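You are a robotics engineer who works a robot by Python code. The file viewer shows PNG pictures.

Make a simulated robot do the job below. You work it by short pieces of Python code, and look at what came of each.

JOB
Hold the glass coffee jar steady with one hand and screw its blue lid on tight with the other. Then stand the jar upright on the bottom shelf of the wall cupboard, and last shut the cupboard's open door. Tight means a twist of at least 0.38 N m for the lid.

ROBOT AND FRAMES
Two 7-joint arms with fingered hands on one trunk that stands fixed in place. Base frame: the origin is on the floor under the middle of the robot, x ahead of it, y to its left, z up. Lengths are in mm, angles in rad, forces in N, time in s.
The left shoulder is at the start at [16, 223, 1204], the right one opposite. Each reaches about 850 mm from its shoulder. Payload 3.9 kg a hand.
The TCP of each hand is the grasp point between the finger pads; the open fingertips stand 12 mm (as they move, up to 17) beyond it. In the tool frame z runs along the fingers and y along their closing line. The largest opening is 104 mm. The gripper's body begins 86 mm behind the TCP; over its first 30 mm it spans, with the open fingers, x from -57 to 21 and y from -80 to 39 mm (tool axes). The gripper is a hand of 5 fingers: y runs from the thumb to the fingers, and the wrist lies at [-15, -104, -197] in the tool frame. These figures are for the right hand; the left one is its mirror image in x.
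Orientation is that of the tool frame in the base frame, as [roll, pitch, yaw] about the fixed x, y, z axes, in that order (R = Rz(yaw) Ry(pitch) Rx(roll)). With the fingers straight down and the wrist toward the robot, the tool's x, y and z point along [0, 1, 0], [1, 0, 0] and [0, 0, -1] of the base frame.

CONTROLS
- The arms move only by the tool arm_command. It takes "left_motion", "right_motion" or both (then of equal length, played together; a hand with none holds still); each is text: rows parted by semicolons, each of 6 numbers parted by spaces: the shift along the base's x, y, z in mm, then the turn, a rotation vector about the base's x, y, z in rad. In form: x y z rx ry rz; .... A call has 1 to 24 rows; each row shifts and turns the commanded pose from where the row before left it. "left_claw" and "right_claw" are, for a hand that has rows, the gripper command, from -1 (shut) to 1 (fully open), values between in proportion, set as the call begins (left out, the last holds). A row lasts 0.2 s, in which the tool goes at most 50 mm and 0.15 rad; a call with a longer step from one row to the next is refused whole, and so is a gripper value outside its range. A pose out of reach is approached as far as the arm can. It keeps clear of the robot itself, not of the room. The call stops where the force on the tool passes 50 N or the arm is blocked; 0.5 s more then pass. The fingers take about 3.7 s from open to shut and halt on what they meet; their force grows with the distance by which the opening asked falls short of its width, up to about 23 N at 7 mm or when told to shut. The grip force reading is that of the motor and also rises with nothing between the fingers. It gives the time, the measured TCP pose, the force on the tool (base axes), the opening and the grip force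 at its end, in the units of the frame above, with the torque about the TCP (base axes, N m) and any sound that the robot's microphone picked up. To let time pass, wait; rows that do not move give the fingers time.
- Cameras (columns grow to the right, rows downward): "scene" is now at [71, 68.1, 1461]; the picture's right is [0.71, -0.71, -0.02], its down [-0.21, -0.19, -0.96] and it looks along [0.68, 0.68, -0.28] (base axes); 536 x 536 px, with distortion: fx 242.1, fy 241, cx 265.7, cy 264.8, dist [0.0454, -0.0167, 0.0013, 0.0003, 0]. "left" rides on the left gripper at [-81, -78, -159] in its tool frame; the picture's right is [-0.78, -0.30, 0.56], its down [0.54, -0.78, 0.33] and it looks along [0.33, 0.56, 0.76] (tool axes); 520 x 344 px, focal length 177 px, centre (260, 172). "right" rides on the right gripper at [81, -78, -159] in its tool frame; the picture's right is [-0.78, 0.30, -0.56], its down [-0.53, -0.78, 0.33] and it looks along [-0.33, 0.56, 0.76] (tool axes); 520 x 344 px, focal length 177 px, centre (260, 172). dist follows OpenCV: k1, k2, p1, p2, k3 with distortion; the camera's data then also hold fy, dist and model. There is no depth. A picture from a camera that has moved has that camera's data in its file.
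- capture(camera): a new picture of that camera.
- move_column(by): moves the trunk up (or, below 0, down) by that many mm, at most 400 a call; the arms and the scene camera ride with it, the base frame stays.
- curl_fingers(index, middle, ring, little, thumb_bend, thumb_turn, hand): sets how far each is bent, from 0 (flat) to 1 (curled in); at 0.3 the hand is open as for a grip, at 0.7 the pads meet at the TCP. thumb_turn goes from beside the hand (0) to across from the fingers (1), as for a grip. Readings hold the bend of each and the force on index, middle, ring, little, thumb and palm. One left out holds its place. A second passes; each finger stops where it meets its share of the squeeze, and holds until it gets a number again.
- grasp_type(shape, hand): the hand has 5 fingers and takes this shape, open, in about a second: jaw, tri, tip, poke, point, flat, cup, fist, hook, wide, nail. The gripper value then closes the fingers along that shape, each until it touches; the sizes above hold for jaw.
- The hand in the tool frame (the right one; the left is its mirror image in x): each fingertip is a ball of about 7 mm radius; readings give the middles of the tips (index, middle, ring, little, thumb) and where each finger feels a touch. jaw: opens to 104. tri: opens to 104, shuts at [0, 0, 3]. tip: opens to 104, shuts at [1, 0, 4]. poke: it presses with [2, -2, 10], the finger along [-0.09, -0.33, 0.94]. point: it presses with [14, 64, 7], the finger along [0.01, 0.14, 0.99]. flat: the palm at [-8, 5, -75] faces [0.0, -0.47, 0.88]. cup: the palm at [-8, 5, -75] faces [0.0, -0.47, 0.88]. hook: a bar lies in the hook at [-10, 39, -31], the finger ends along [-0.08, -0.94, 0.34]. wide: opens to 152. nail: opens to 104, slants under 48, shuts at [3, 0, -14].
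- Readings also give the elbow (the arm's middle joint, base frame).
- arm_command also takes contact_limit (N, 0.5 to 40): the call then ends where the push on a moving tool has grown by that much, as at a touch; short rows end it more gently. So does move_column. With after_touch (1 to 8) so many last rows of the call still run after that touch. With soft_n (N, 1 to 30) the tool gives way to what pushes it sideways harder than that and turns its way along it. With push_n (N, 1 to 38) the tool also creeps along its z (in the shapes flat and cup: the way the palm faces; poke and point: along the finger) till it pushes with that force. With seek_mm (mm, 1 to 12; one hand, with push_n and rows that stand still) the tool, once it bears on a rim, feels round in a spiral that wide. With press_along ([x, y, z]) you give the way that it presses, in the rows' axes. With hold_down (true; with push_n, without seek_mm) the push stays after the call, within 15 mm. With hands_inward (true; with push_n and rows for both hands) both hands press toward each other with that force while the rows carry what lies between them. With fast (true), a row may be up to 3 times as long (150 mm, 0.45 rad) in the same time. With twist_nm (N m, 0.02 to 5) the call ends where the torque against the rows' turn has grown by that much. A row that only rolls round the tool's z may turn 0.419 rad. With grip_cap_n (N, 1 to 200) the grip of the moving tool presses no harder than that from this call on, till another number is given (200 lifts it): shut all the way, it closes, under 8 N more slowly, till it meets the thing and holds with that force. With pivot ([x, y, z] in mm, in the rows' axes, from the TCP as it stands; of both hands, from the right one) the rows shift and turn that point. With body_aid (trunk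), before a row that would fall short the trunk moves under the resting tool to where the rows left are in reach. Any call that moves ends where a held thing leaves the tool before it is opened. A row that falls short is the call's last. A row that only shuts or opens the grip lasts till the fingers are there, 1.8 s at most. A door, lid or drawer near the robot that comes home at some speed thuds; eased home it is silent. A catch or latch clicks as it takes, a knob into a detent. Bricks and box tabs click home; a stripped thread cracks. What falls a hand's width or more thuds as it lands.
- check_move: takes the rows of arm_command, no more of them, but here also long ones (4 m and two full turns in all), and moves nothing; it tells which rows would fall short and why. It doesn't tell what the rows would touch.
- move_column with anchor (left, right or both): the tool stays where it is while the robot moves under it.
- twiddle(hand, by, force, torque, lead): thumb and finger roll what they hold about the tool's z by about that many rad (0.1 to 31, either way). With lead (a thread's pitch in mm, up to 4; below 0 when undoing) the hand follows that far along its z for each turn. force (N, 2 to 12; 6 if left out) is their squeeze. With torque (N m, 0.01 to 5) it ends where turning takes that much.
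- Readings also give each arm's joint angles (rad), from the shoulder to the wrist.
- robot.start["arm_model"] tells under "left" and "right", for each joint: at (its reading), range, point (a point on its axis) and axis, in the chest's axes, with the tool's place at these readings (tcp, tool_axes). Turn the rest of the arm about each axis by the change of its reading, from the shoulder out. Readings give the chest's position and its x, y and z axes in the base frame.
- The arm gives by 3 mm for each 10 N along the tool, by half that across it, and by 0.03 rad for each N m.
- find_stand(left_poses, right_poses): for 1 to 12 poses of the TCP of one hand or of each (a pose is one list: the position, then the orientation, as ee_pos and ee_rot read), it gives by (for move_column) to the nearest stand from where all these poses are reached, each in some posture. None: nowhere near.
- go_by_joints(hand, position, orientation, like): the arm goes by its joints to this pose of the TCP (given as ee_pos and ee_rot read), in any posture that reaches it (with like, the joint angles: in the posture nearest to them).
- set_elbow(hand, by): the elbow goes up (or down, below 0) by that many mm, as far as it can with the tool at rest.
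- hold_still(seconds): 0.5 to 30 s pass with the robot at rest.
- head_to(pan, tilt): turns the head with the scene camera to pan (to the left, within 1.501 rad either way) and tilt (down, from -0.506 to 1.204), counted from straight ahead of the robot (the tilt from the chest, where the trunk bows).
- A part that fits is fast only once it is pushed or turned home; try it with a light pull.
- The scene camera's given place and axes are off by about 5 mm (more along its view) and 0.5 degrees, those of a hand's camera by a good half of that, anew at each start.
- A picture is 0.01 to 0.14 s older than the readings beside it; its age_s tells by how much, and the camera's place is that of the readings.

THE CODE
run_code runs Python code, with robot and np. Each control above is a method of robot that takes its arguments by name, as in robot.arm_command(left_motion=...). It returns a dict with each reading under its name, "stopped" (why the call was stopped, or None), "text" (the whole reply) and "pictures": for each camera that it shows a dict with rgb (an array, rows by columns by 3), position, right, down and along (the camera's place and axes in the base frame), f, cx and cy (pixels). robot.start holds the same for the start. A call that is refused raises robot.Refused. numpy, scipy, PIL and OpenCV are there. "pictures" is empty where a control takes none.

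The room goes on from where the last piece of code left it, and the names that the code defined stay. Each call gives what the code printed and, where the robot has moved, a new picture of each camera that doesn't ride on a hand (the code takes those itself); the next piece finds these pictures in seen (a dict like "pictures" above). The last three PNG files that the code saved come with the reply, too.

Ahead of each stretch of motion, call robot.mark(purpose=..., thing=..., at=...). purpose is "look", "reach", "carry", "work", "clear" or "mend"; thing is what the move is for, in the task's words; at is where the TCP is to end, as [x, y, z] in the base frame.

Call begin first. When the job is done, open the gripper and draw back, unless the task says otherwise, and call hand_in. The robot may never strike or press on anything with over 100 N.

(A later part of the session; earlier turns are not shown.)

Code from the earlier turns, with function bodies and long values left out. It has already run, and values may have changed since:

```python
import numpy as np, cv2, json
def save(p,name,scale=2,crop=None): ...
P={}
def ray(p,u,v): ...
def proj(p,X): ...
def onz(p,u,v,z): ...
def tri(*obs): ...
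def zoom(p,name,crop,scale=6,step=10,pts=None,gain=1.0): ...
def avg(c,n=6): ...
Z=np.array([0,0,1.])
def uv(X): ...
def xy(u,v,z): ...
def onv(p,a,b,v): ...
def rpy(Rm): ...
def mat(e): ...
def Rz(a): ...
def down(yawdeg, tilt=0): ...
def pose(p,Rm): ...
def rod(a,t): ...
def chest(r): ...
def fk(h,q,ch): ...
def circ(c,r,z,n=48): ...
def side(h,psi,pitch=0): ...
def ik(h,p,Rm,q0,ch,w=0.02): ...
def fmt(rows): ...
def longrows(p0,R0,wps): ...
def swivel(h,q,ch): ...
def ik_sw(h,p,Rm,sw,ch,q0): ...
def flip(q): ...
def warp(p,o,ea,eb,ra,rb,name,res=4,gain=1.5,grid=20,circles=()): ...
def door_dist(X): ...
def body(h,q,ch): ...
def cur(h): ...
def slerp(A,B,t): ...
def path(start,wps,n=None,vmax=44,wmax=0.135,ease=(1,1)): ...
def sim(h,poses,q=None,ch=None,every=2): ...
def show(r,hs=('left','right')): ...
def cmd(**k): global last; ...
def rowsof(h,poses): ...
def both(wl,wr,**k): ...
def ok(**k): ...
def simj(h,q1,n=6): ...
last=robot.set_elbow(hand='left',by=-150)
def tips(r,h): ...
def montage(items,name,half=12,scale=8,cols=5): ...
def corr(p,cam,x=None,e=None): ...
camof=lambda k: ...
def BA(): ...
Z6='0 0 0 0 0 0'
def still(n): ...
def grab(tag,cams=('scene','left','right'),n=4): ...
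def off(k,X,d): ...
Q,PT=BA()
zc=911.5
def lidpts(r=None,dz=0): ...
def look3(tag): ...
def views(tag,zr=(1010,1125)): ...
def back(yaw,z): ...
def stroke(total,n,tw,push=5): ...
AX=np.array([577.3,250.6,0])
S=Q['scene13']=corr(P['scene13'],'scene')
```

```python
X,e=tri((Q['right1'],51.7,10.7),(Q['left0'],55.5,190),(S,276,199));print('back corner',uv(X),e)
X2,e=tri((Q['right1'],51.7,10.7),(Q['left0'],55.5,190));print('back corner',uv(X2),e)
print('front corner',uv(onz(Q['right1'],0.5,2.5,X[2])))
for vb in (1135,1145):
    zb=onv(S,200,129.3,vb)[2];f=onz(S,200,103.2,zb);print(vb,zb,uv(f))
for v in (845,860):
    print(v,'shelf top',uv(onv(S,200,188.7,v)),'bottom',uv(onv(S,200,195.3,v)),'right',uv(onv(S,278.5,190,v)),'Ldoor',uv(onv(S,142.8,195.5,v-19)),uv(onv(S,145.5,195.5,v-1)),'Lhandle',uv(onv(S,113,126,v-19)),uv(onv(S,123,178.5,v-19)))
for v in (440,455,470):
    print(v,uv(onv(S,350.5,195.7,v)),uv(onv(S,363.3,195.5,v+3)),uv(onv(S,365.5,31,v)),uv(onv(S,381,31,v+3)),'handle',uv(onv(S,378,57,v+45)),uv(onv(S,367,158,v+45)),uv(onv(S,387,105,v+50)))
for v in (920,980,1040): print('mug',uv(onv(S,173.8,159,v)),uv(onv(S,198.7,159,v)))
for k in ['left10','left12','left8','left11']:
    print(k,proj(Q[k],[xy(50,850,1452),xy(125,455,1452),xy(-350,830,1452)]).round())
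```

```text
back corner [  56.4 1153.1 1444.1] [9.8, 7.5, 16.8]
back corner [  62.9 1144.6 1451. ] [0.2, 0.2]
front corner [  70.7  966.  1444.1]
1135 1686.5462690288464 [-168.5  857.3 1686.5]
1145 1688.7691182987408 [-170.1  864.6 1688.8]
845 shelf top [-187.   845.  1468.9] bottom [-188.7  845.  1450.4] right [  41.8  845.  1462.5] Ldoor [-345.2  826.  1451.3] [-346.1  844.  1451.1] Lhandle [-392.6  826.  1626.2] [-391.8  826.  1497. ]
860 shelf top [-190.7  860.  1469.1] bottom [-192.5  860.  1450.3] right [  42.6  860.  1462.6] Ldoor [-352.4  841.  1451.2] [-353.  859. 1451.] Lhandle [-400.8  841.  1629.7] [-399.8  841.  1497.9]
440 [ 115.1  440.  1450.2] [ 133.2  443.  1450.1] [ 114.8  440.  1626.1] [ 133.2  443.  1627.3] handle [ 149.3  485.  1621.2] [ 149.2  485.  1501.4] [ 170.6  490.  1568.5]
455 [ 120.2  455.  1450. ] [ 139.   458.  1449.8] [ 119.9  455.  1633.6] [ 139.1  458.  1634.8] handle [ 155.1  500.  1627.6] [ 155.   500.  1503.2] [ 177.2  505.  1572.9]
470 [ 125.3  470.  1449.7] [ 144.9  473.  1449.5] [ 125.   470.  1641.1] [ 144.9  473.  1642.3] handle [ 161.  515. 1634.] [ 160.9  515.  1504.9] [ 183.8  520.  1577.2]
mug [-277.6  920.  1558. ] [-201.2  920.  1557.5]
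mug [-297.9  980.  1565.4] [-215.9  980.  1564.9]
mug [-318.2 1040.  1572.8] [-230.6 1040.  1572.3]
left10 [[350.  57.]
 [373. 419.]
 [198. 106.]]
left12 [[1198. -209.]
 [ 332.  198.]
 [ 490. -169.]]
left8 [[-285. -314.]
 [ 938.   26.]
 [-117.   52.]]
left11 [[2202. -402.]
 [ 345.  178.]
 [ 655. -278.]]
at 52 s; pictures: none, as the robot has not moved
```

```python
HINGE=np.array([52,846.]);EDGE=np.array([129,454.])
p,Rm=cur('left');psi2=-40;RG=side('left',psi2,8);gG=AX+[0,0,984]+7*side('left',psi2)[:,2]
wl=[(p+[0,0,40],Rm),(xy(150,575,1105),slerp(Rm,RG,.45)),(gG-105*RG[:,2]+[0,0,20],slerp(Rm,RG,.9)),(gG-85*RG[:,2],RG)]
PL=path((p,Rm),wl);print(len(PL));q=sim('left',PL)
def jarclear(poses,h='left'):
    sg=-1 if h=='left' else 1;out=[]
    pts=np.array([(6,59,3),(-11,59,4),(-28,60,0),(-43,57,-19),(0,-60,2),(0,-45,-30),(6,55,-30),(-45,50,-50)],float)*[sg,1,1]
    for p,Rm in poses:
        X=pts@Rm.T+p;rr=np.linalg.norm(X[:,:2]-AX[:2],axis=1)
        out.append(round(float((np.hypot(np.maximum(0,rr-np.where(X[:,2]>1040,33,40)),np.maximum(0,X[:,2]-1076))-9).min())))
    return out
print(jarclear(PL))
q=sim('left',path(PL[-1],[(gG,RG)]),q)
RS=side('left',13,8);gS=xy(-80,922,1469+72.5)+7*side('left',13)[:,2]
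ch=chest(last);ch=(ch[0]+[0,0,70],ch[1])
q=sim('left',path((gG+[0,0,70],RG),[(xy(60,640,1300),slerp(RG,RS,.6)),(xy(-80,740,1562),RS),(gS+[0,0,20],RS),(gS,RS)]),q,ch)
```

```text
17
0 [ 233.  581. 1083.] wr [ 130.  571. 1282.] el [-158.  498. 1223.] [ 1.67  0.88 -1.44  1.47  1.56 -1.13  0.06] sw 84 err 0.0 door 120.0 low 1068.0
2 [ 225.  580. 1104.] wr [  99.  574. 1290.] el [-185.  496. 1220.] [ 1.67  0.96 -1.4   1.54  1.59 -1.07  0.19] sw 82 err 0.0 door 111.0 low 1086.0
4 [ 193.  578. 1105.] wr [  38.  571. 1266.] el [-246.  484. 1207.] [ 1.6   1.15 -1.38  1.7   1.6  -0.89  0.38] sw 82 err 0.0 door 145.0 low 1080.0
6 [ 160.  576. 1105.] wr [ -19.  560. 1239.] el [-302.  460. 1200.] [ 1.53  1.34 -1.38  1.85  1.6  -0.68  0.58] sw 85 err 0.0 door 173.0 low 1076.0
8 [ 147.  575. 1102.] wr [ -49.  544. 1206.] el [-334.  441. 1197.] [ 1.46  1.45 -1.41  1.95  1.45 -0.46  0.91] sw 88 err 0.0 door 192.0 low 1073.0
10 [ 140.  575. 1080.] wr [ -64.  523. 1154.] el [-350.  429. 1192.] [ 1.26  1.51 -1.39  2.04  0.77 -0.26  1.72] sw 94 err 0.0 door 229.0 low 1052.0
12 [ 136.  576. 1046.] wr [ -69.  498. 1093.] el [-350.  427. 1179.] [ 0.89  1.49 -1.22  2.08 -0.35 -0.35  2.96] sw 99 err 0.0 door 278.0 low 1013.0
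14 [ 136.  577. 1013.] wr [ -60.  472. 1037.] el [-350.  402. 1089.] [ 0.04  1.24 -0.39  2.08 -0.44 -0.48  2.98] sw 85 err 0.0 door 323.0 low 968.0
16 [154. 579. 996.] wr [ -33.  457. 1008.] el [-327.  389. 1036.] [ 0.07  1.06 -0.42  2.04 -0.49 -0.56  2.98] sw 75 err 0.0 door 342.0 low 944.0
[18, 27, 25, 22, 24, 25, 29, 36, 39, 39, 38, 42, 50, 55, 54, 48, 45]
0 [196. 582. 990.] wr [   8.  461. 1002.] el [-288.  397. 1011.] [ 0.25  0.95 -0.54  1.96 -0.44 -0.59  2.87] sw 68 err 0.0 door 338.0 low 938.0
1 [238. 586. 984.] wr [ 50. 465. 997.] el [-246.  402.  992.] [ 0.37  0.83 -0.63  1.86 -0.42 -0.6   2.79] sw 62 err 0.0 door 339.0 low 932.0
0 [ 226.  588. 1069.] wr [  42.  460. 1082.] el [-255.  405. 1070.] [ 0.37  0.87 -0.61  1.92 -0.39 -0.67  2.79] sw 63 err 0.0 door 255.0 low 1015.0
2 [ 177.  599. 1131.] wr [  13.  446. 1144.] el [-286.  417. 1106.] [ 0.36  1.01 -0.53  2.12 -0.25 -0.91  2.77] sw 67 err 0.0 door 201.0 low 1051.0
4 [ 126.  614. 1200.] wr [ -12.  438. 1213.] el [-308.  429. 1148.] [ 0.4   1.15 -0.43  2.26 -0.08 -1.15  2.75] sw 71 err 0.0 door 151.0 low 1093.0
6 [  79.  632. 1270.] wr [ -30.  437. 1283.] el [-317.  438. 1185.] [ 0.52  1.25 -0.32  2.31  0.12 -1.35  2.69] sw 70 err 0.0 door 117.0 low 1130.0
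8 [  35.  650. 1343.] wr [ -49.  444. 1355.] el [-317.  445. 1212.] [ 0.71  1.3  -0.25  2.28  0.3  -1.5   2.56] sw 66 err 0.0 door 103.0 low 1157.0
10 [  -6.  667. 1417.] wr [ -73.  454. 1430.] el [-301.  457. 1230.] [ 0.98  1.27 -0.25  2.16  0.42 -1.61  2.36] sw 56 err 0.0 door 56.0 low 1175.0
12 [ -44.  688. 1492.] wr [ -94.  470. 1504.] el [-266.  476. 1255.] [ 1.32  1.18 -0.32  1.97  0.4  -1.71  2.12] sw 43 err 0.0 door 74.0 low 1200.0
14 [ -78.  728. 1559.] wr [-101.  506. 1571.] el [-225.  489. 1295.] [ 1.62  1.05 -0.45  1.68  0.24 -1.71  1.93] sw 33 err 0.0 door 95.0 low 1229.0
16 [ -79.  814. 1562.] wr [ -95.  591. 1574.] el [-199.  493. 1307.] [ 1.68  0.97 -0.51  1.33  0.15 -1.44  1.88] sw 31 err 0.0 door 77.0 low 1235.0
18 [ -77.  900. 1562.] wr [ -93.  678. 1574.] el [-159.  490. 1345.] [ 1.84  0.83 -0.56  0.83  0.08 -1.1   1.82] sw 25 err 0.0 door 69.0 low 1254.0
20 [ -76.  928. 1542.] wr [ -92.  705. 1554.] el [-151.  490. 1349.] [ 1.85  0.8  -0.57  0.69  0.06 -0.98  1.82] sw 24 err 0.0 door 80.0 low 1256.0
at 52 s; pictures: none, as the robot has not moved
```

```python
p,Rm=cur('left');pr,Rr=cur('right')
psi2=-20;RG=side('left',psi2,10);gG=AX+[0,0,984]+7*side('left',psi2)[:,2]
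preG=gG-88*RG[:,2]
Rmid=Rz(np.radians(12))@slerp(Rm,RG,.45)
wl=[(p+[0,0,40],Rm),(xy(165,555,1100),Rmid),(gG-102*RG[:,2]+[0,0,20],slerp(Rmid,RG,.85)),(preG,RG)]
PL=path((p,Rm),wl);print(len(PL));q=sim('left',PL);print(jarclear(PL))
q1,e=ik_sw('left',p,Rm,50,chest(last),np.array(last['left_joint angles']));print(q1,fk('left',q1,chest(last))[2][3])
q=sim('left',PL,q1)
print(robot.check_move(left_motion=rowsof('left',PL))['text'])
```

```text
19
0 [ 233.  581. 1083.] wr [ 130.  571. 1281.] el [-158.  498. 1223.] [ 1.67  0.88 -1.44  1.47  1.56 -1.13  0.06] sw 84 err 0.0 door 120.0 low 1067.0
2 [ 229.  579. 1104.] wr [ 107.  562. 1290.] el [-181.  496. 1223.] [ 1.68  0.95 -1.42  1.57  1.51 -1.07  0.26] sw 83 err 0.0 door 110.0 low 1085.0
4 [ 213.  573. 1103.] wr [  68.  539. 1270.] el [-225.  489. 1212.] [ 1.63  1.09 -1.41  1.76  1.35 -0.94  0.61] sw 83 err 0.0 door 135.0 low 1078.0
6 [ 191.  565. 1102.] wr [  30.  508. 1247.] el [-267.  476. 1202.] [ 1.57  1.22 -1.39  1.96  1.11 -0.86  1.02] sw 84 err 0.0 door 170.0 low 1072.0
8 [ 172.  558. 1101.] wr [   4.  475. 1224.] el [-298.  462. 1194.] [ 1.47  1.32 -1.36  2.13  0.81 -0.85  1.47] sw 86 err 0.0 door 182.0 low 1068.0
10 [ 162.  553. 1097.] wr [  -9.  448. 1196.] el [-312.  454. 1187.] [ 1.37  1.37 -1.35  2.25  0.5  -0.9   1.92] sw 88 err 0.0 door 193.0 low 1065.0
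12 [ 154.  550. 1080.] wr [ -16.  424. 1152.] el [-317.  450. 1176.] [ 1.21  1.38 -1.36  2.32  0.15 -0.97  2.38] sw 91 err 0.0 door 221.0 low 1050.0
14 [ 148.  547. 1051.] wr [ -14.  400. 1100.] el [-307.  453. 1154.] [ 1.05  1.32 -1.39  2.33 -0.17 -1.13  2.78] sw 93 err 0.0 door 261.0 low 1021.0
16 [ 146.  546. 1020.] wr [   1.  379. 1049.] el [-293.  443. 1091.] [ 0.64  1.17 -1.11  2.29 -0.4  -1.28  2.98] sw 85 err 0.0 door 303.0 low 976.0
18 [159. 552. 999.] wr [  25.  374. 1019.] el [-275.  417. 1027.] [ 0.4   0.99 -0.87  2.19 -0.53 -1.29  2.98] sw 72 err 0.0 door 326.0 low 948.0
[18, 27, 27, 25, 24, 25, 26, 27, 29, 34, 36, 37, 37, 40, 47, 53, 53, 50, 47]
[ 1.161  0.688 -0.651  1.488  1.14  -1.498 -0.032] [ 260.016  423.307 1107.865]
0 [ 233.  581. 1083.] wr [ 130.  571. 1281.] el [-110.  485. 1118.] [ 1.2   0.68 -0.65  1.47  1.15 -1.53 -0.03] sw 49 err 0.0 door 120.0 low 1063.0
2 [ 229.  579. 1104.] wr [ 107.  562. 1290.] el [-126.  486. 1113.] [ 1.17  0.72 -0.58  1.57  1.13 -1.49  0.15] sw 48 err 0.0 door 110.0 low 1058.0
4 [ 213.  573. 1103.] wr [  68.  539. 1270.] el [-167.  478. 1088.] [ 1.    0.81 -0.48  1.76  1.05 -1.39  0.42] sw 48 err 0.0 door 135.0 low 1033.0
6 [ 191.  565. 1102.] wr [  30.  508. 1247.] el [-208.  463. 1066.] [ 0.81  0.89 -0.35  1.96  0.94 -1.31  0.72] sw 49 err 0.0 door 170.0 low 1011.0
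8 [ 172.  558. 1101.] wr [   4.  475. 1224.] el [-236.  442. 1041.] [ 0.6   0.9  -0.2   2.13  0.76 -1.27  1.01] sw 49 err 0.0 door 182.0 low 986.0
10 [ 162.  553. 1097.] wr [  -9.  448. 1196.] el [-242.  415. 1005.] [ 0.42  0.83 -0.09  2.25  0.55 -1.26  1.25] sw 45 err 0.0 door 193.0 low 950.0
12 [ 154.  550. 1080.] wr [ -16.  424. 1152.] el [-240.  366.  956.] [ 0.23  0.67  0.01  2.32  0.31 -1.19  1.42] sw 38 err 0.0 door 221.0 low 901.0
14 [ 148.  547. 1051.] wr [ -14.  400. 1100.] el [-225.  296.  909.] [ 0.07  0.45  0.05  2.33  0.05 -1.05  1.56] sw 28 err 0.0 door 261.0 low 854.0
16 [ 146.  546. 1020.] wr [   0.  379. 1049.] el [-191.  215.  881.] [-0.04  0.19  0.06  2.29 -0.2  -0.87  1.7 ] sw 13 err 0.0 door 303.0 low 826.0
18 [159. 552. 999.] wr [  24.  374. 1019.] el [-153.  175.  875.] [-0.04  0.02  0.07  2.19 -0.35 -0.74  1.78] sw 2 err 0.0 door 326.0 low 820.0
every row is in reach
left fingertips at the last pose, as now bent (base frame): [[518.0, 309.0, 1002.0], [516.0, 311.0, 986.0], [507.0, 307.0, 971.0], [495.0, 315.0, 957.0], [492.0, 243.0, 996.0]]
at 52 s; pictures: scene
```

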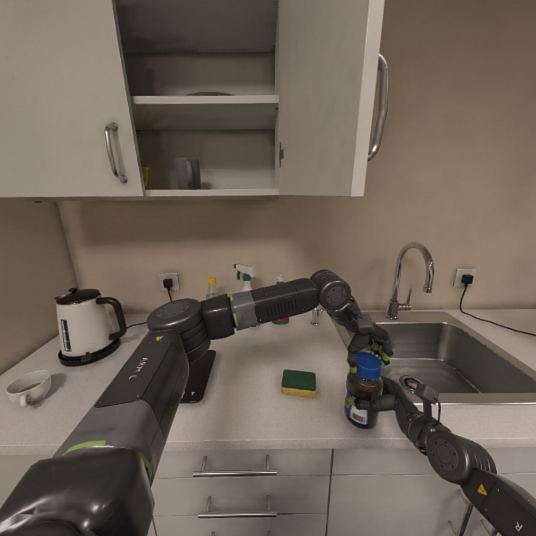

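```python
robot.mark(purpose='clear',thing='blue lid',at=[float(x) for x in cur('left')[0]+[0,0,40]])
r=cmd(left_motion=Z6,left_claw=1);show(r)
p,Rm=cur('left');pr,Rr=cur('right')
Rmid=Rz(np.radians(12))@slerp(Rm,RG,.45)
wl=[(p+[0,0,40],Rm),(xy(165,555,1100),Rmid),(gG-102*RG[:,2]+[0,0,20],slerp(Rmid,RG,.85)),(preG,RG)]
PL=path((p,Rm),wl)
PR=[(pr,Rr)]*8+path((pr,Rr),[(pr-185*Rr[:,2],Rr)],n=len(PL)-8)
hp=np.array([(6,59,3),(-11,59,4),(-28,60,0),(-43,57,-19),(0,-60,2),(0,-45,-30),(6,55,-30),(-45,50,-50),(10,-40,-70),(-15,-40,-120),(81,-78,-159)],float)
print([round(float(np.linalg.norm((hp*[-1,1,1]@a[1].T+a[0])[:,None]-(hp@b[1].T+b[0])[None],axis=2).min())) for a,b in zip(PL,PR)])
k=dict(left_motion=rowsof('left',PL),right_motion=rowsof('right',PR))
if max(r['left_finger forces'])<1 and ok(**k):
    robot.mark(purpose='reach',thing='glass coffee jar',at=[float(x) for x in gG])
    r=cmd(**k,right_claw=1);show(r);grab('14')
    jl=lambda J,z0=zc:np.vstack([circ(J,38.5,z0+10),circ(J,39.5,z0+102),circ(J,32.5,z0+137),circ(J,32.5,z0+163)])
    zoom(Q['left14'],'a.png',(200,110,400,300),5,10,pts=jl(AX),gain=1.3)
    zoom(Q['right14'],'b.png',(130,140,270,280),7,10,pts=jl(AX))
```

```text
t 54.3 stopped: None
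left pos [574.7, 245.0, 1061.0] uv [ 233.1  579.6 1061. ] rot [-3.126, 0.0, 1.0] F [0.1, 0.2, -0.1] M [0.04, 0.03, 0.01] w 96.7 g 0.0
   ff [0.0, 0.1, 0.0, 0.1, 0.1, 0.1] q [1.637, 0.887, -1.452, 1.492, 1.56, -1.094, 0.042] el [-159.8  497.8 1216.2] sw 84
right pos [575.5, 266.1, 981.1] uv [218.8 595.1 981.1] rot [3.113, -1.225, 1.765] F [1.2, 0.5, 0.1] M [0.11, -0.07, -0.01] w 57.7 g 23.2
   ff [17.0, 6.4, 3.2, 1.6, 26.9, 0.0] q [1.192, -0.075, -1.431, 0.895, -1.436, 0.171, -2.361] el [ 349.3   95.2 1078.5] sw 72
  * left_mean force [0.37, 0.08, 0.77]
  * right_mean force [0.58, -0.11, 0.26]
  * right_touch [[8.6, 38.2, -17.5], [-11.9, 30.5, 2.9], [-28.7, 35.9, -1.8], [-43.0, 35.6, -13.2], [1.0, -38.2, -19.7]]
  * left joints allow a turn about the tool's z of [1.396, -2.793]
[83, 103, 105, 107, 109, 109, 110, 111, 111, 111, 109, 108, 108, 112, 119, 130, 144, 151, 154]
every row is in reach
t 58.8 stopped: None
left pos [503.2, 277.5, 999.4] uv [159.6 552.  999.4] rot [-3.117, 1.396, 2.824] F [-0.5, 0.0, 0.0] M [0.02, 0.01, -0.02] w 96.7 g 0.1
   ff [0.0, 0.0, 0.1, 0.0, 0.0, 0.0] q [0.443, 1.005, -0.92, 2.203, -0.511, -1.314, 3.007] el [-270.   422.6 1033.5] sw 74
right pos [601.5, 94.0, 1044.1] uv [ 358.9  491.8 1044.1] rot [3.123, -1.222, 1.759] F [-0.2, 0.3, 0.6] M [-0.02, -0.01, 0.0] w 96.9 g 0.2
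   ff [0.0, 0.0, 0.0, 0.1, 0.0, 0.1] q [1.218, 0.361, -1.265, 1.243, -1.302, 0.391, -2.473] el [ 442.5   -7.9 1092.3] sw 71
  * left joints allow a turn about the tool's z of [2.967, -1.92]
  * right joints allow a turn about the tool's z of [1.571, -0.175]
at 59 s; pictures: scene, a.png, b.png
```

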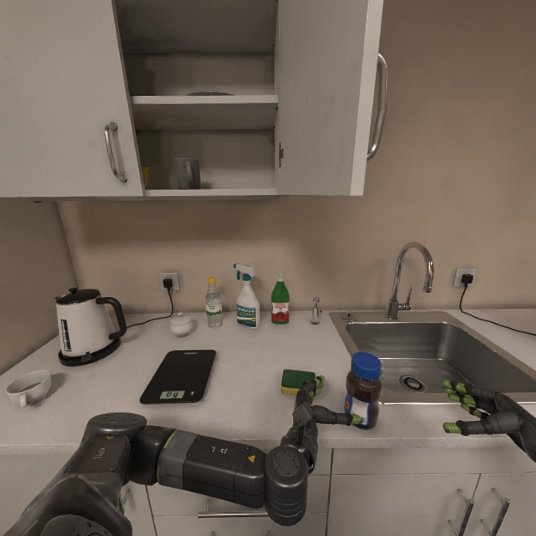

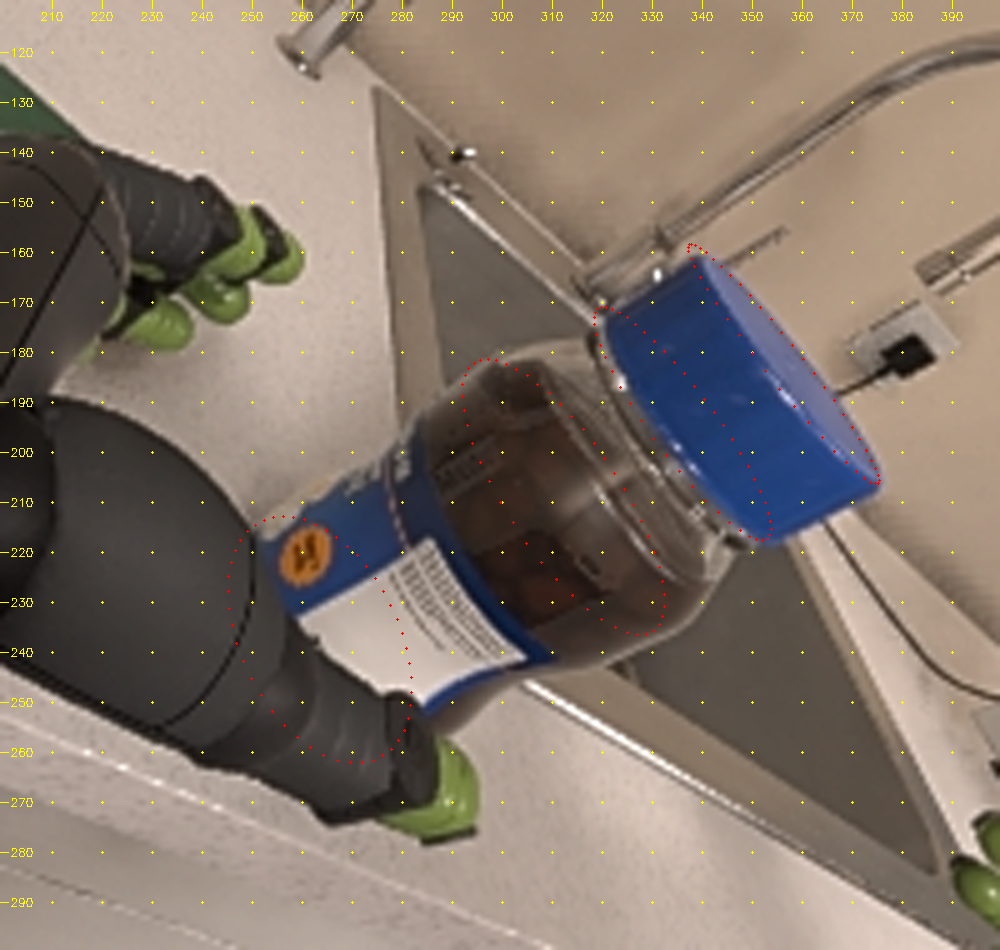

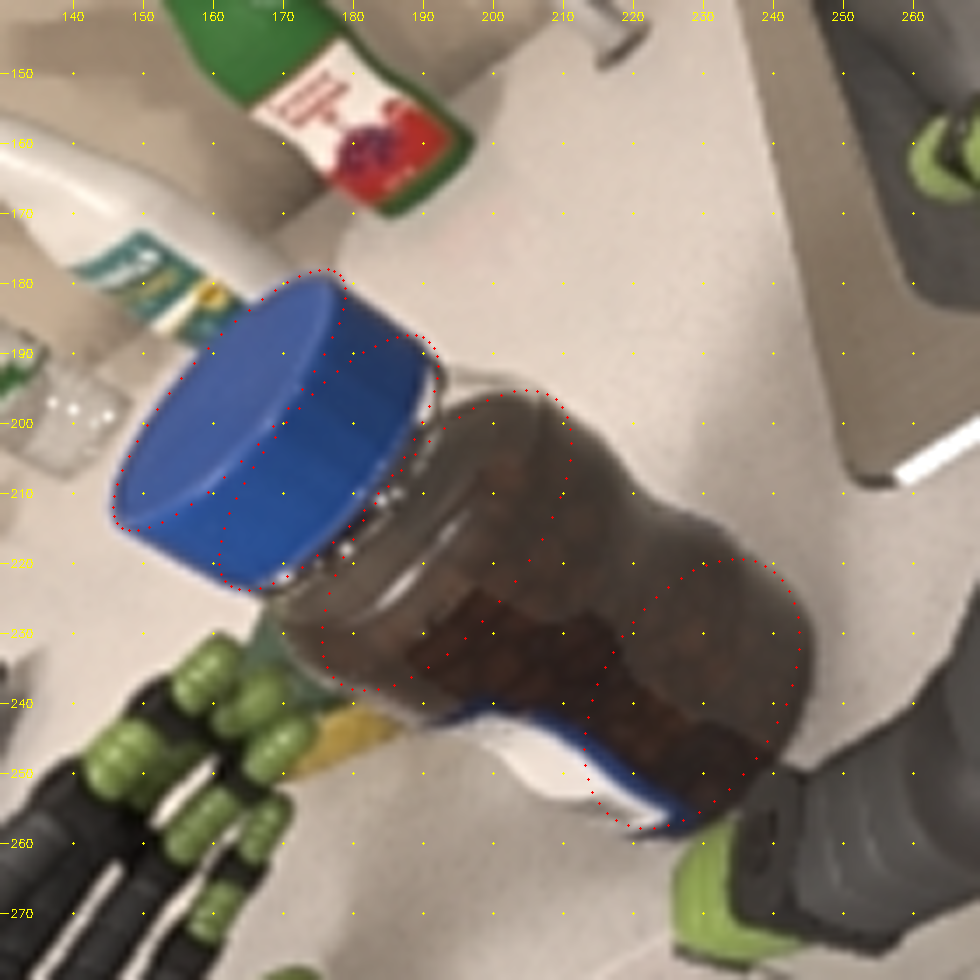

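```python
print(last['left_fingertips'])
AX=np.array([577.0,249.4,0]);gG=AX+[0,0,983]+9*side('left',psi2)[:,2]
PL=path(cur('left'),[(gG-65*RG[:,2],RG),(gG,RG)],vmax=22);sim('left',PL)
k=dict(left_motion=rowsof('left',PL))
if ok(**k):
    robot.mark(purpose='reach',thing='glass coffee jar',at=[float(x) for x in gG])
    r=cmd(**k);show(r,['left'])
    if max(r['left_finger forces'])<1.5 and not r['stopped']:
        r=cmd(left_motion=Z6,left_claw=-1);show(r,['left']);print(r['left_fingertips'])
    grab('15')
    zoom(Q['left15'],'a.png',(180,80,400,300),4,10,pts=jl(AX),gain=1.3)
    zoom(Q['right15'],'b.png',(110,140,270,320),5,10,pts=jl(AX))
```

```text
[[-6.3, 59.1, 2.6], [10.7, 58.9, 3.6], [28.2, 59.7, 0.2], [43.3, 57.5, -19.5], [-0.1, -58.6, 2.4]]
0 [168. 555. 997.] wr [  34.  377. 1017.] el [-265.  421. 1025.] [ 0.45  0.97 -0.91  2.16 -0.51 -1.3   2.98] sw 71 err 0.0 door 326.0 low 946.0
2 [202. 570. 990.] wr [  68.  392. 1010.] el [-234.  423. 1010.] [ 0.52  0.87 -0.92  2.04 -0.51 -1.25  2.95] sw 67 err 0.0 door 329.0 low 939.0
4 [234. 585. 984.] wr [  99.  407. 1004.] el [-203.  424. 1001.] [ 0.59  0.78 -0.94  1.92 -0.5  -1.21  2.93] sw 64 err 0.0 door 334.0 low 933.0
5 [240. 588. 983.] wr [ 106.  410. 1002.] el [-197.  424.  999.] [ 0.6   0.76 -0.94  1.89 -0.5  -1.2   2.92] sw 64 err 0.0 door 335.0 low 932.0
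every row is in reach
t 63.0 stopped: None
left pos [585.4, 248.0, 983.8] uv [238.6 589.3 983.8] rot [3.133, 1.397, 2.779] F [0.1, -0.9, 0.1] M [0.03, -0.01, 0.02] w 96.7 g 0.2
   ff [0.1, 0.0, 0.0, 0.1, 0.0, 0.1] q [0.401, 0.63, -0.653, 1.901, -0.559, -1.084, 2.721] el [-194.   380.7  954.3] sw 49
  * left joints allow a turn about the tool's z of [3.84, -2.618]
t 65.3 stopped: None
left pos [585.3, 248.0, 984.0] uv [238.5 589.2 984. ] rot [3.11, 1.399, 2.758] F [0.0, 0.0, -0.5] M [0.09, 0.04, 0.05] w 59.9 g 22.6
   ff [14.0, 7.9, 2.5, 2.3, 24.5, 0.0] q [0.401, 0.63, -0.654, 1.901, -0.564, -1.084, 2.721] el [-194.   380.7  954.3] sw 49
  * left_mean force [0.13, -0.27, 0.07]
  * left_touch [[-7.1, 33.9, 3.1], [12.4, 33.4, 3.0], [29.9, 36.0, -0.5], [42.5, 36.9, -11.4], [-0.6, -36.5, -8.5]]
  * right_mean force [-0.07, 0.06, 0.12]
  * left joints allow a turn about the tool's z of [3.84, -2.618]
[[-6.1, 40.0, 3.7], [10.7, 37.1, 4.6], [28.1, 40.9, 0.5], [43.5, 42.6, -11.6], [-0.1, -39.1, 3.4]]
at 66 s; pictures: scene, a.png, b.png
```

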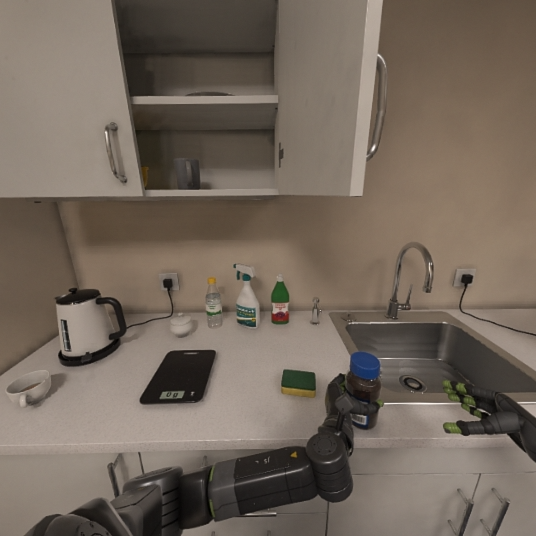

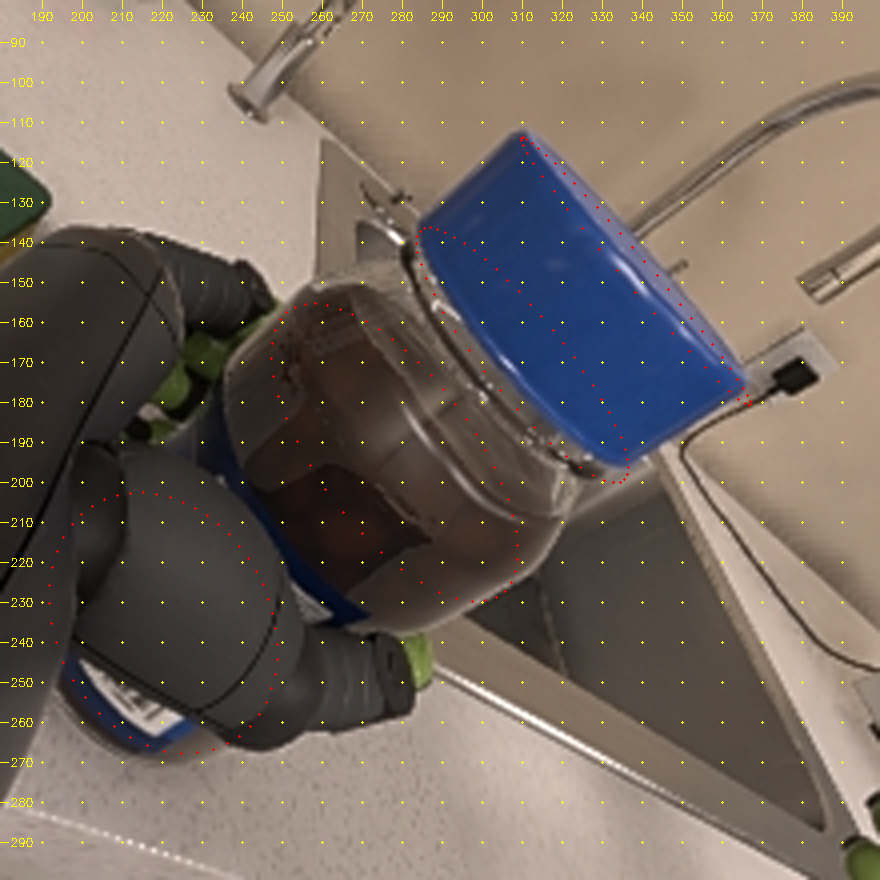

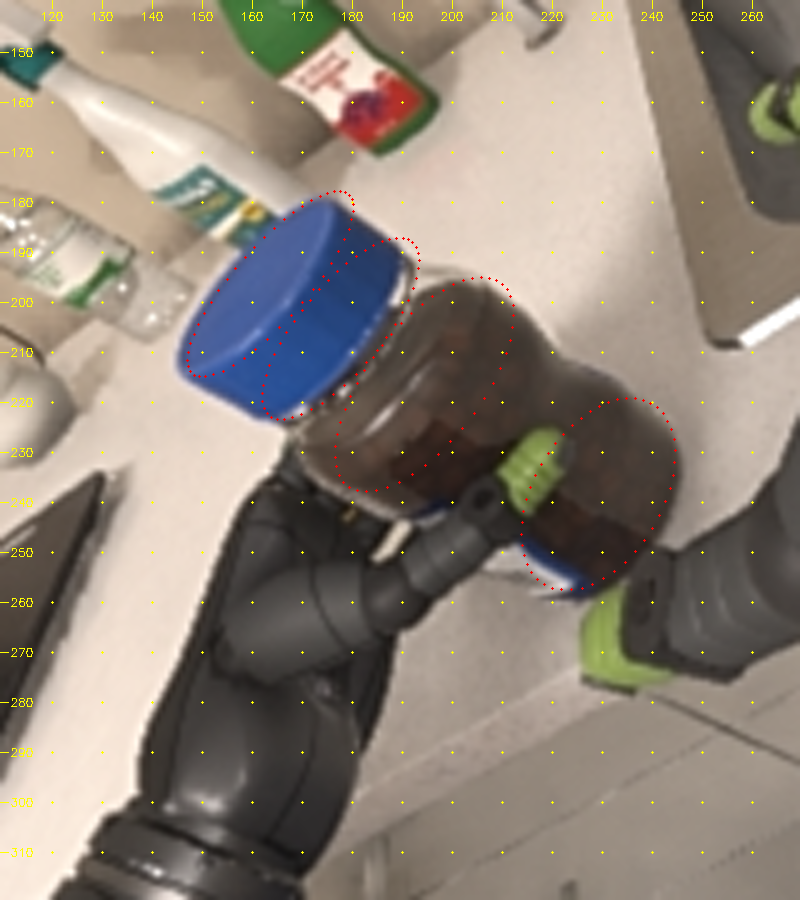

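```python
pg,Rg=cur('left');JT=Rg.T@(np.array([576,250.5,zc])-pg);JA=Rg.T@Z;print(JT)
robot.mark(purpose='carry',thing='glass coffee jar',at=[float(x) for x in xy(-80,935,1541)])
last=robot.move_column(by=70);show(last);print(last['chest position'],last['chest axes'],last['trunk travel left (down, up)'])
grab('16',n=8)
p,Rm=cur('left');Jb=p+Rm@JT
zoom(Q['left16'],'a.png',(180,80,400,300),4,10,pts=jl(Jb,Jb[2]),gain=1.3)
zoom(Q['scene16'],'b.png',(90,90,390,270),4,10,gain=1.6)
```

```text
[73.067 -1.256  2.937]
t 67.4 stopped: None
left pos [583.4, 247.3, 1052.4] uv [ 237.7  587.4 1052.4] rot [3.12, 1.397, 2.768] F [0.3, -0.7, -5.6] M [-0.05, -0.07, 0.02] w 58.9 g 23.2
   ff [13.1, 7.1, 3.2, 2.7, 23.8, 0.0] q [0.164, -0.091, 0.052, 1.878, -0.469, -0.635, 1.787] el [-80.3 195.1 953.7] sw -7
right pos [603.4, 91.3, 1114.6] uv [ 362.1  491.2 1114.6] rot [3.123, -1.224, 1.757] F [0.3, -0.9, 0.5] M [0.0, 0.03, 0.01] w 96.9 g 0.1
   ff [0.0, 0.0, 0.1, 0.1, 0.0, 0.0] q [1.103, 0.311, -1.077, 1.21, -1.454, 0.504, -2.471] el [ 427.4   -8.1 1138.1] sw 60
  * left_touch [[-6.6, 33.7, 2.7], [11.5, 31.6, 3.2], [28.1, 36.2, -0.8], [41.7, 37.0, -12.2], [-0.8, -36.8, -7.9]]
[-26.6, -0.5, 1273.5] [[1.0, 0.0001, -0.0025], [-0.0001, 1.0, 0.0], [0.0025, 0.0, 1.0]] [-387.0, 4.0]
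at 68 s; pictures: scene, a.png, b.png
```

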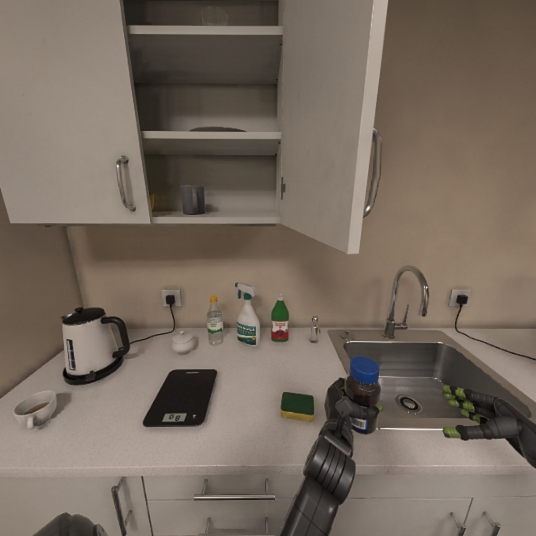

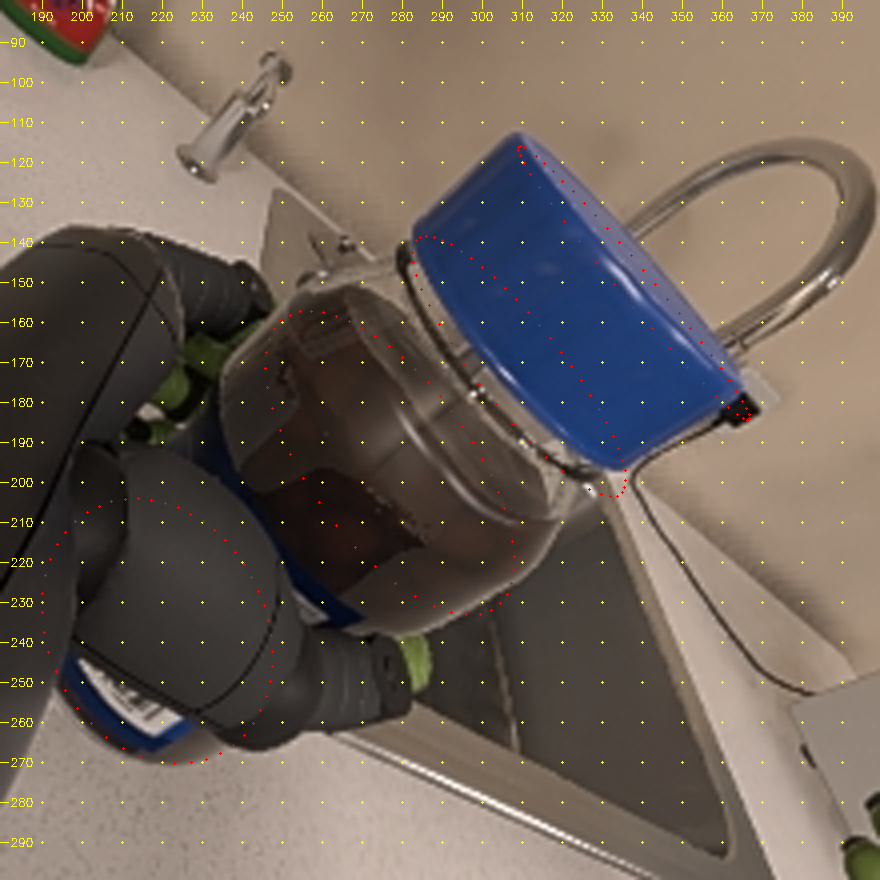

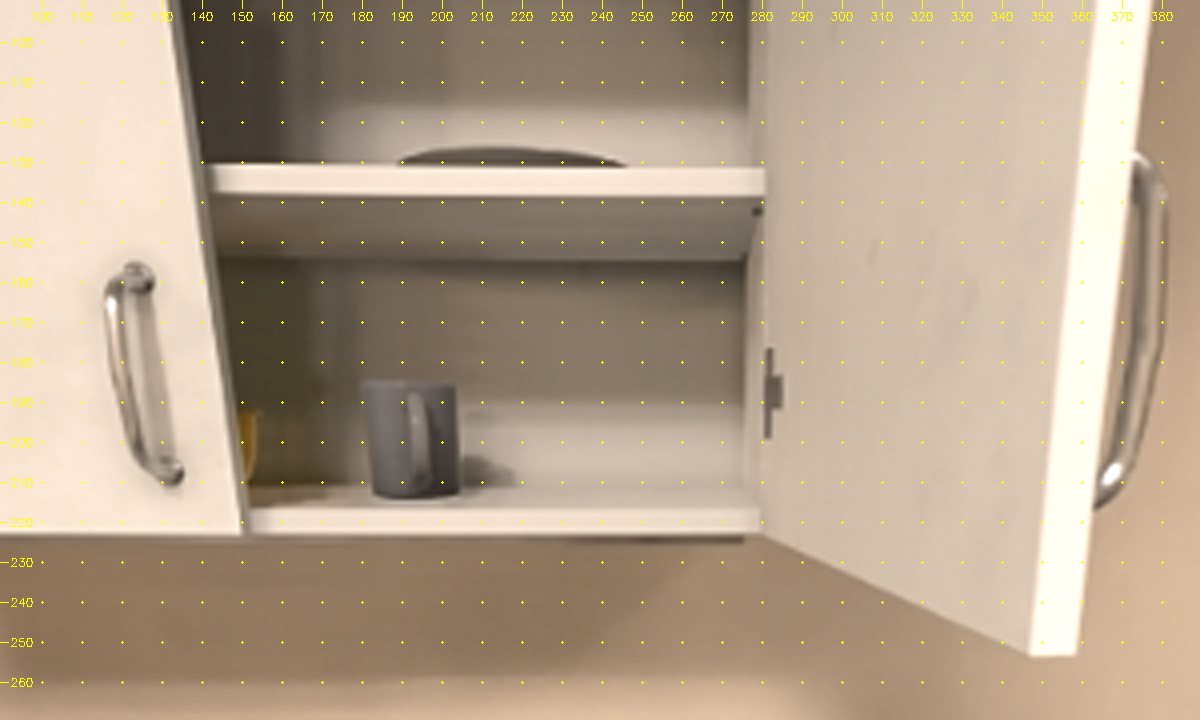

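```python
A,B=Q['scene13'],Q['scene16']
for nm,a,b in [('door inner corner',(350.5,195.7),(346.7,253.4)),('door outer corner',(363.3,195.5),(358.2,253)),('Ldoor corner',(142.8,195.5),(150,223)),('shelf R',(278.5,188.3),(279.7,216.4)),('shelf2 R',(278.5,102.5),(280.5,138.2)),('Lhandle',(113,126),(123.7,159)),('mug',(198.7,159),(203.4,185.5))]:
    X,e=tri((A,*a),(B,*b));print(nm,uv(X),e)
print('edge',uv(onz(B,220,216.3,1469)),'mug base',uv(onz(B,194,214,1469)),'back',uv(onz(B,240,211,1469)),'door',uv(onz(B,346.7,253.4,1450)),uv(onz(B,358.2,253,1450)),uv(onz(B,280,222.8,1450)))
p,Rm=cur('left');RS=Rz(np.radians(33))@Rg
up=xy(-80,745,1469+25)-RS@JT
PL=path((p,Rm),[(xy(150,605,1130),slerp(Rm,RS,.25)),(xy(-40,660,1300),slerp(Rm,RS,.85)),(xy(-78,700,1480),RS),(up,RS)],vmax=42)
print(len(PL));q=sim('left',PL)
print([round(float((door_dist(np.array([a+b@JT+[0,0,h] for h in (0,60,120,164)]))-40).min())) for a,b in PL])
sim('left',path((up,RS),[(xy(-80,930,1469+18)-RS@JT,RS)]),q)
ok(left_motion=rowsof('left',PL+[(xy(-80,935,1469+20)-RS@JT,RS)]))
```

```text
door inner corner [ 109.3  424.  1450.5] [0.3, 0.3]
door outer corner [ 126.4  427.  1450.4] [0.4, 0.4]
Ldoor corner [-342.5  820.  1451.3] [0.1, 0.1]
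shelf R [  42.6  863.7 1467.4] [0.3, 0.3]
shelf2 R [  41.2  860.3 1686.9] [0.6, 0.6]
Lhandle [-389.3  819.7 1624.7] [0.1, 0.1]
mug [-213.3  967.5 1563.3] [0.4, 0.4]
edge [-141.8  849.3 1469. ] mug base [-248.1  947.3 1469. ] back [-107.3 1128.3 1469. ] door [ 109.8  426.4 1450. ] [ 126.7  428.7 1450. ] [  41.9  839.9 1450. ]
18
0 [ 224.  590. 1064.] wr [  93.  409. 1083.] el [-82. 198. 954.] [ 0.16 -0.08  0.06  1.93 -0.46 -0.68  1.78] sw -6 err 0.0 door 254.0 low 899.0
2 [ 168.  601. 1114.] wr [  54.  409. 1133.] el [-91. 212. 954.] [ 0.17 -0.03  0.12  2.11 -0.41 -0.87  1.72] sw -3 err 0.0 door 207.0 low 899.0
4 [ 105.  615. 1165.] wr [  12.  413. 1184.] el [-95. 241. 959.] [ 0.22  0.03  0.21  2.25 -0.35 -1.07  1.66] sw -1 err 0.0 door 172.0 low 904.0
6 [  39.  632. 1212.] wr [ -33.  421. 1231.] el [-102.  282.  970.] [ 0.3   0.13  0.33  2.34 -0.27 -1.26  1.61] sw 1 err 0.0 door 160.0 low 915.0
8 [ -20.  650. 1266.] wr [ -69.  432. 1284.] el [-104.  339.  998.] [ 0.45  0.25  0.43  2.36 -0.23 -1.45  1.55] sw 1 err 0.0 door 160.0 low 943.0
10 [ -53.  668. 1338.] wr [ -84.  448. 1356.] el [ -95.  406. 1056.] [ 0.7   0.39  0.42  2.28 -0.25 -1.63  1.48] sw 0 err 0.0 door 139.0 low 1001.0
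12 [ -72.  683. 1416.] wr [ -95.  461. 1435.] el [ -90.  456. 1132.] [ 0.98  0.5   0.33  2.13 -0.26 -1.75  1.43] sw -1 err 0.0 door 104.0 low 1077.0
14 [ -78.  706. 1495.] wr [ -94.  484. 1513.] el [ -83.  482. 1210.] [ 1.27  0.56  0.2   1.89 -0.3  -1.76  1.41] sw -3 err 0.0 door 98.0 low 1155.0
16 [ -76.  745. 1555.] wr [ -93.  522. 1574.] el [ -79.  487. 1273.] [ 1.5   0.57  0.11  1.6  -0.31 -1.65  1.41] sw -5 err 0.0 door 89.0 low 1218.0
17 [ -76.  754. 1566.] wr [ -92.  531. 1585.] el [ -78.  487. 1285.] [ 1.54  0.56  0.09  1.53 -0.32 -1.62  1.41] sw -6 err 0.0 door 86.0 low 1225.0
[279, 249, 216, 185, 158, 138, 123, 115, 111, 107, 106, 113, 119, 122, 121, 116, 111, 109]
0 [ -76.  772. 1566.] wr [ -92.  550. 1584.] el [ -80.  487. 1288.] [ 1.55  0.57  0.1   1.46 -0.31 -1.55  1.42] sw -6 err 0.0 door 82.0 low 1226.0
2 [ -76.  850. 1563.] wr [ -92.  628. 1581.] el [ -88.  487. 1313.] [ 1.64  0.59  0.08  1.1  -0.32 -1.28  1.47] sw -8 err 0.0 door 67.0 low 1239.0
4 [ -76.  924. 1560.] wr [ -92.  702. 1578.] el [-103.  474. 1378.] [ 1.89  0.6   0.    0.53 -0.4  -0.92  1.57] sw -12 err 0.0 door 77.0 low 1271.0
5 [ -76.  939. 1560.] wr [ -92.  716. 1578.] el [-115.  458. 1420.] [ 2.06  0.6  -0.07  0.22 -0.49 -0.76  1.66] sw -13 err 0.2 door 86.0 low 1292.0
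left hand would fall short: row 19 (row 19: the arm is stretched; short by 10.0 mm and 0.0 rad; no clear posture reaches the last pose from here; with body_aid the robot looks for a place from which the rows are in reach)
at 71 s; pictures: scene
```

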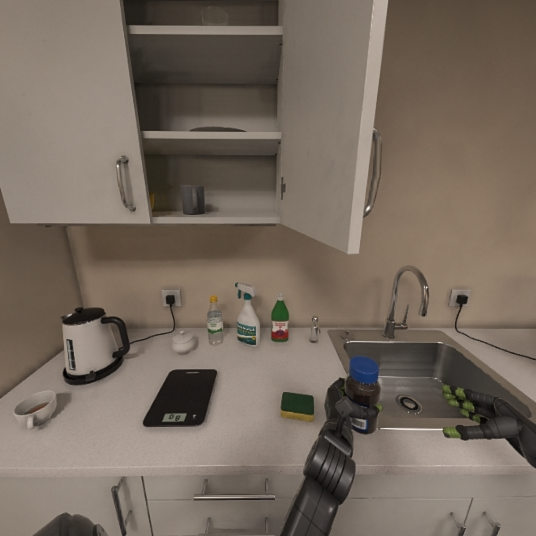

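```python
EDGE=np.array([122,435.])
p,Rm=cur('left');RS=Rz(np.radians(34))@Rg
up=xy(-90,755,1469+25)-RS@JT
PL=path((p,Rm),[(xy(150,605,1130),slerp(Rm,RS,.25)),(xy(-45,660,1300),slerp(Rm,RS,.85)),(xy(-86,700,1480),RS),(up,RS)],vmax=42)
if ok(left_motion=rowsof('left',PL+[(xy(-90,918,1469+18)-RS@JT,RS)])):
    robot.mark(purpose='carry',thing='glass coffee jar',at=[float(x) for x in xy(-90,915,1469)-RS@JT])
    r=cmd(left_motion=rowsof('left',PL));show(r,['left']);grab('17',n=8)
    p,Rm=cur('left');Jb=p+Rm@JT;print(uv(Jb))
    ed=np.array([xy(u,v,z) for u in range(-340,45,20) for v,z in ((845,1469),(845,1450.5),(860,1687))])
    zoom(Q['left17'],'a.png',(0,0,520,344),2,20,pts=np.vstack([ed,jl(Jb,Jb[2])]),gain=1.5)
    zoom(Q['scene17'],'b.png',(140,110,300,270),6,10,pts=np.vstack([ed,jl(Jb,Jb[2])]),gain=1.6)
    zoom(Q['right17'],'c.png',(0,0,160,120),6,10,pts=ed,gain=1.3)
```

```text
every row is in reach
t 77.3 stopped: None
left pos [479.2, 600.3, 1568.5] uv [ -85.6  763.3 1568.5] rot [3.092, 1.4, -2.946] F [0.1, -0.1, -5.2] M [0.0, -0.05, -0.01] w 57.5 g 22.8
   ff [14.5, 7.0, 2.7, 4.7, 25.5, 0.0] q [1.559, 0.709, -0.07, 1.492, -0.178, -1.628, 1.555] el [-124.   489.4 1289.1] sw 6
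  * left_touch [[-7.5, 33.9, 3.4], [12.1, 31.7, 3.1], [28.5, 35.2, -0.7], [43.5, 31.6, -23.2], [-1.0, -37.4, -7.6]]
  * left joints allow a turn about the tool's z of [1.571, -1.92]
[ -90.   754.8 1496. ]
at 78 s; pictures: scene, a.png, b.png, c.png
```

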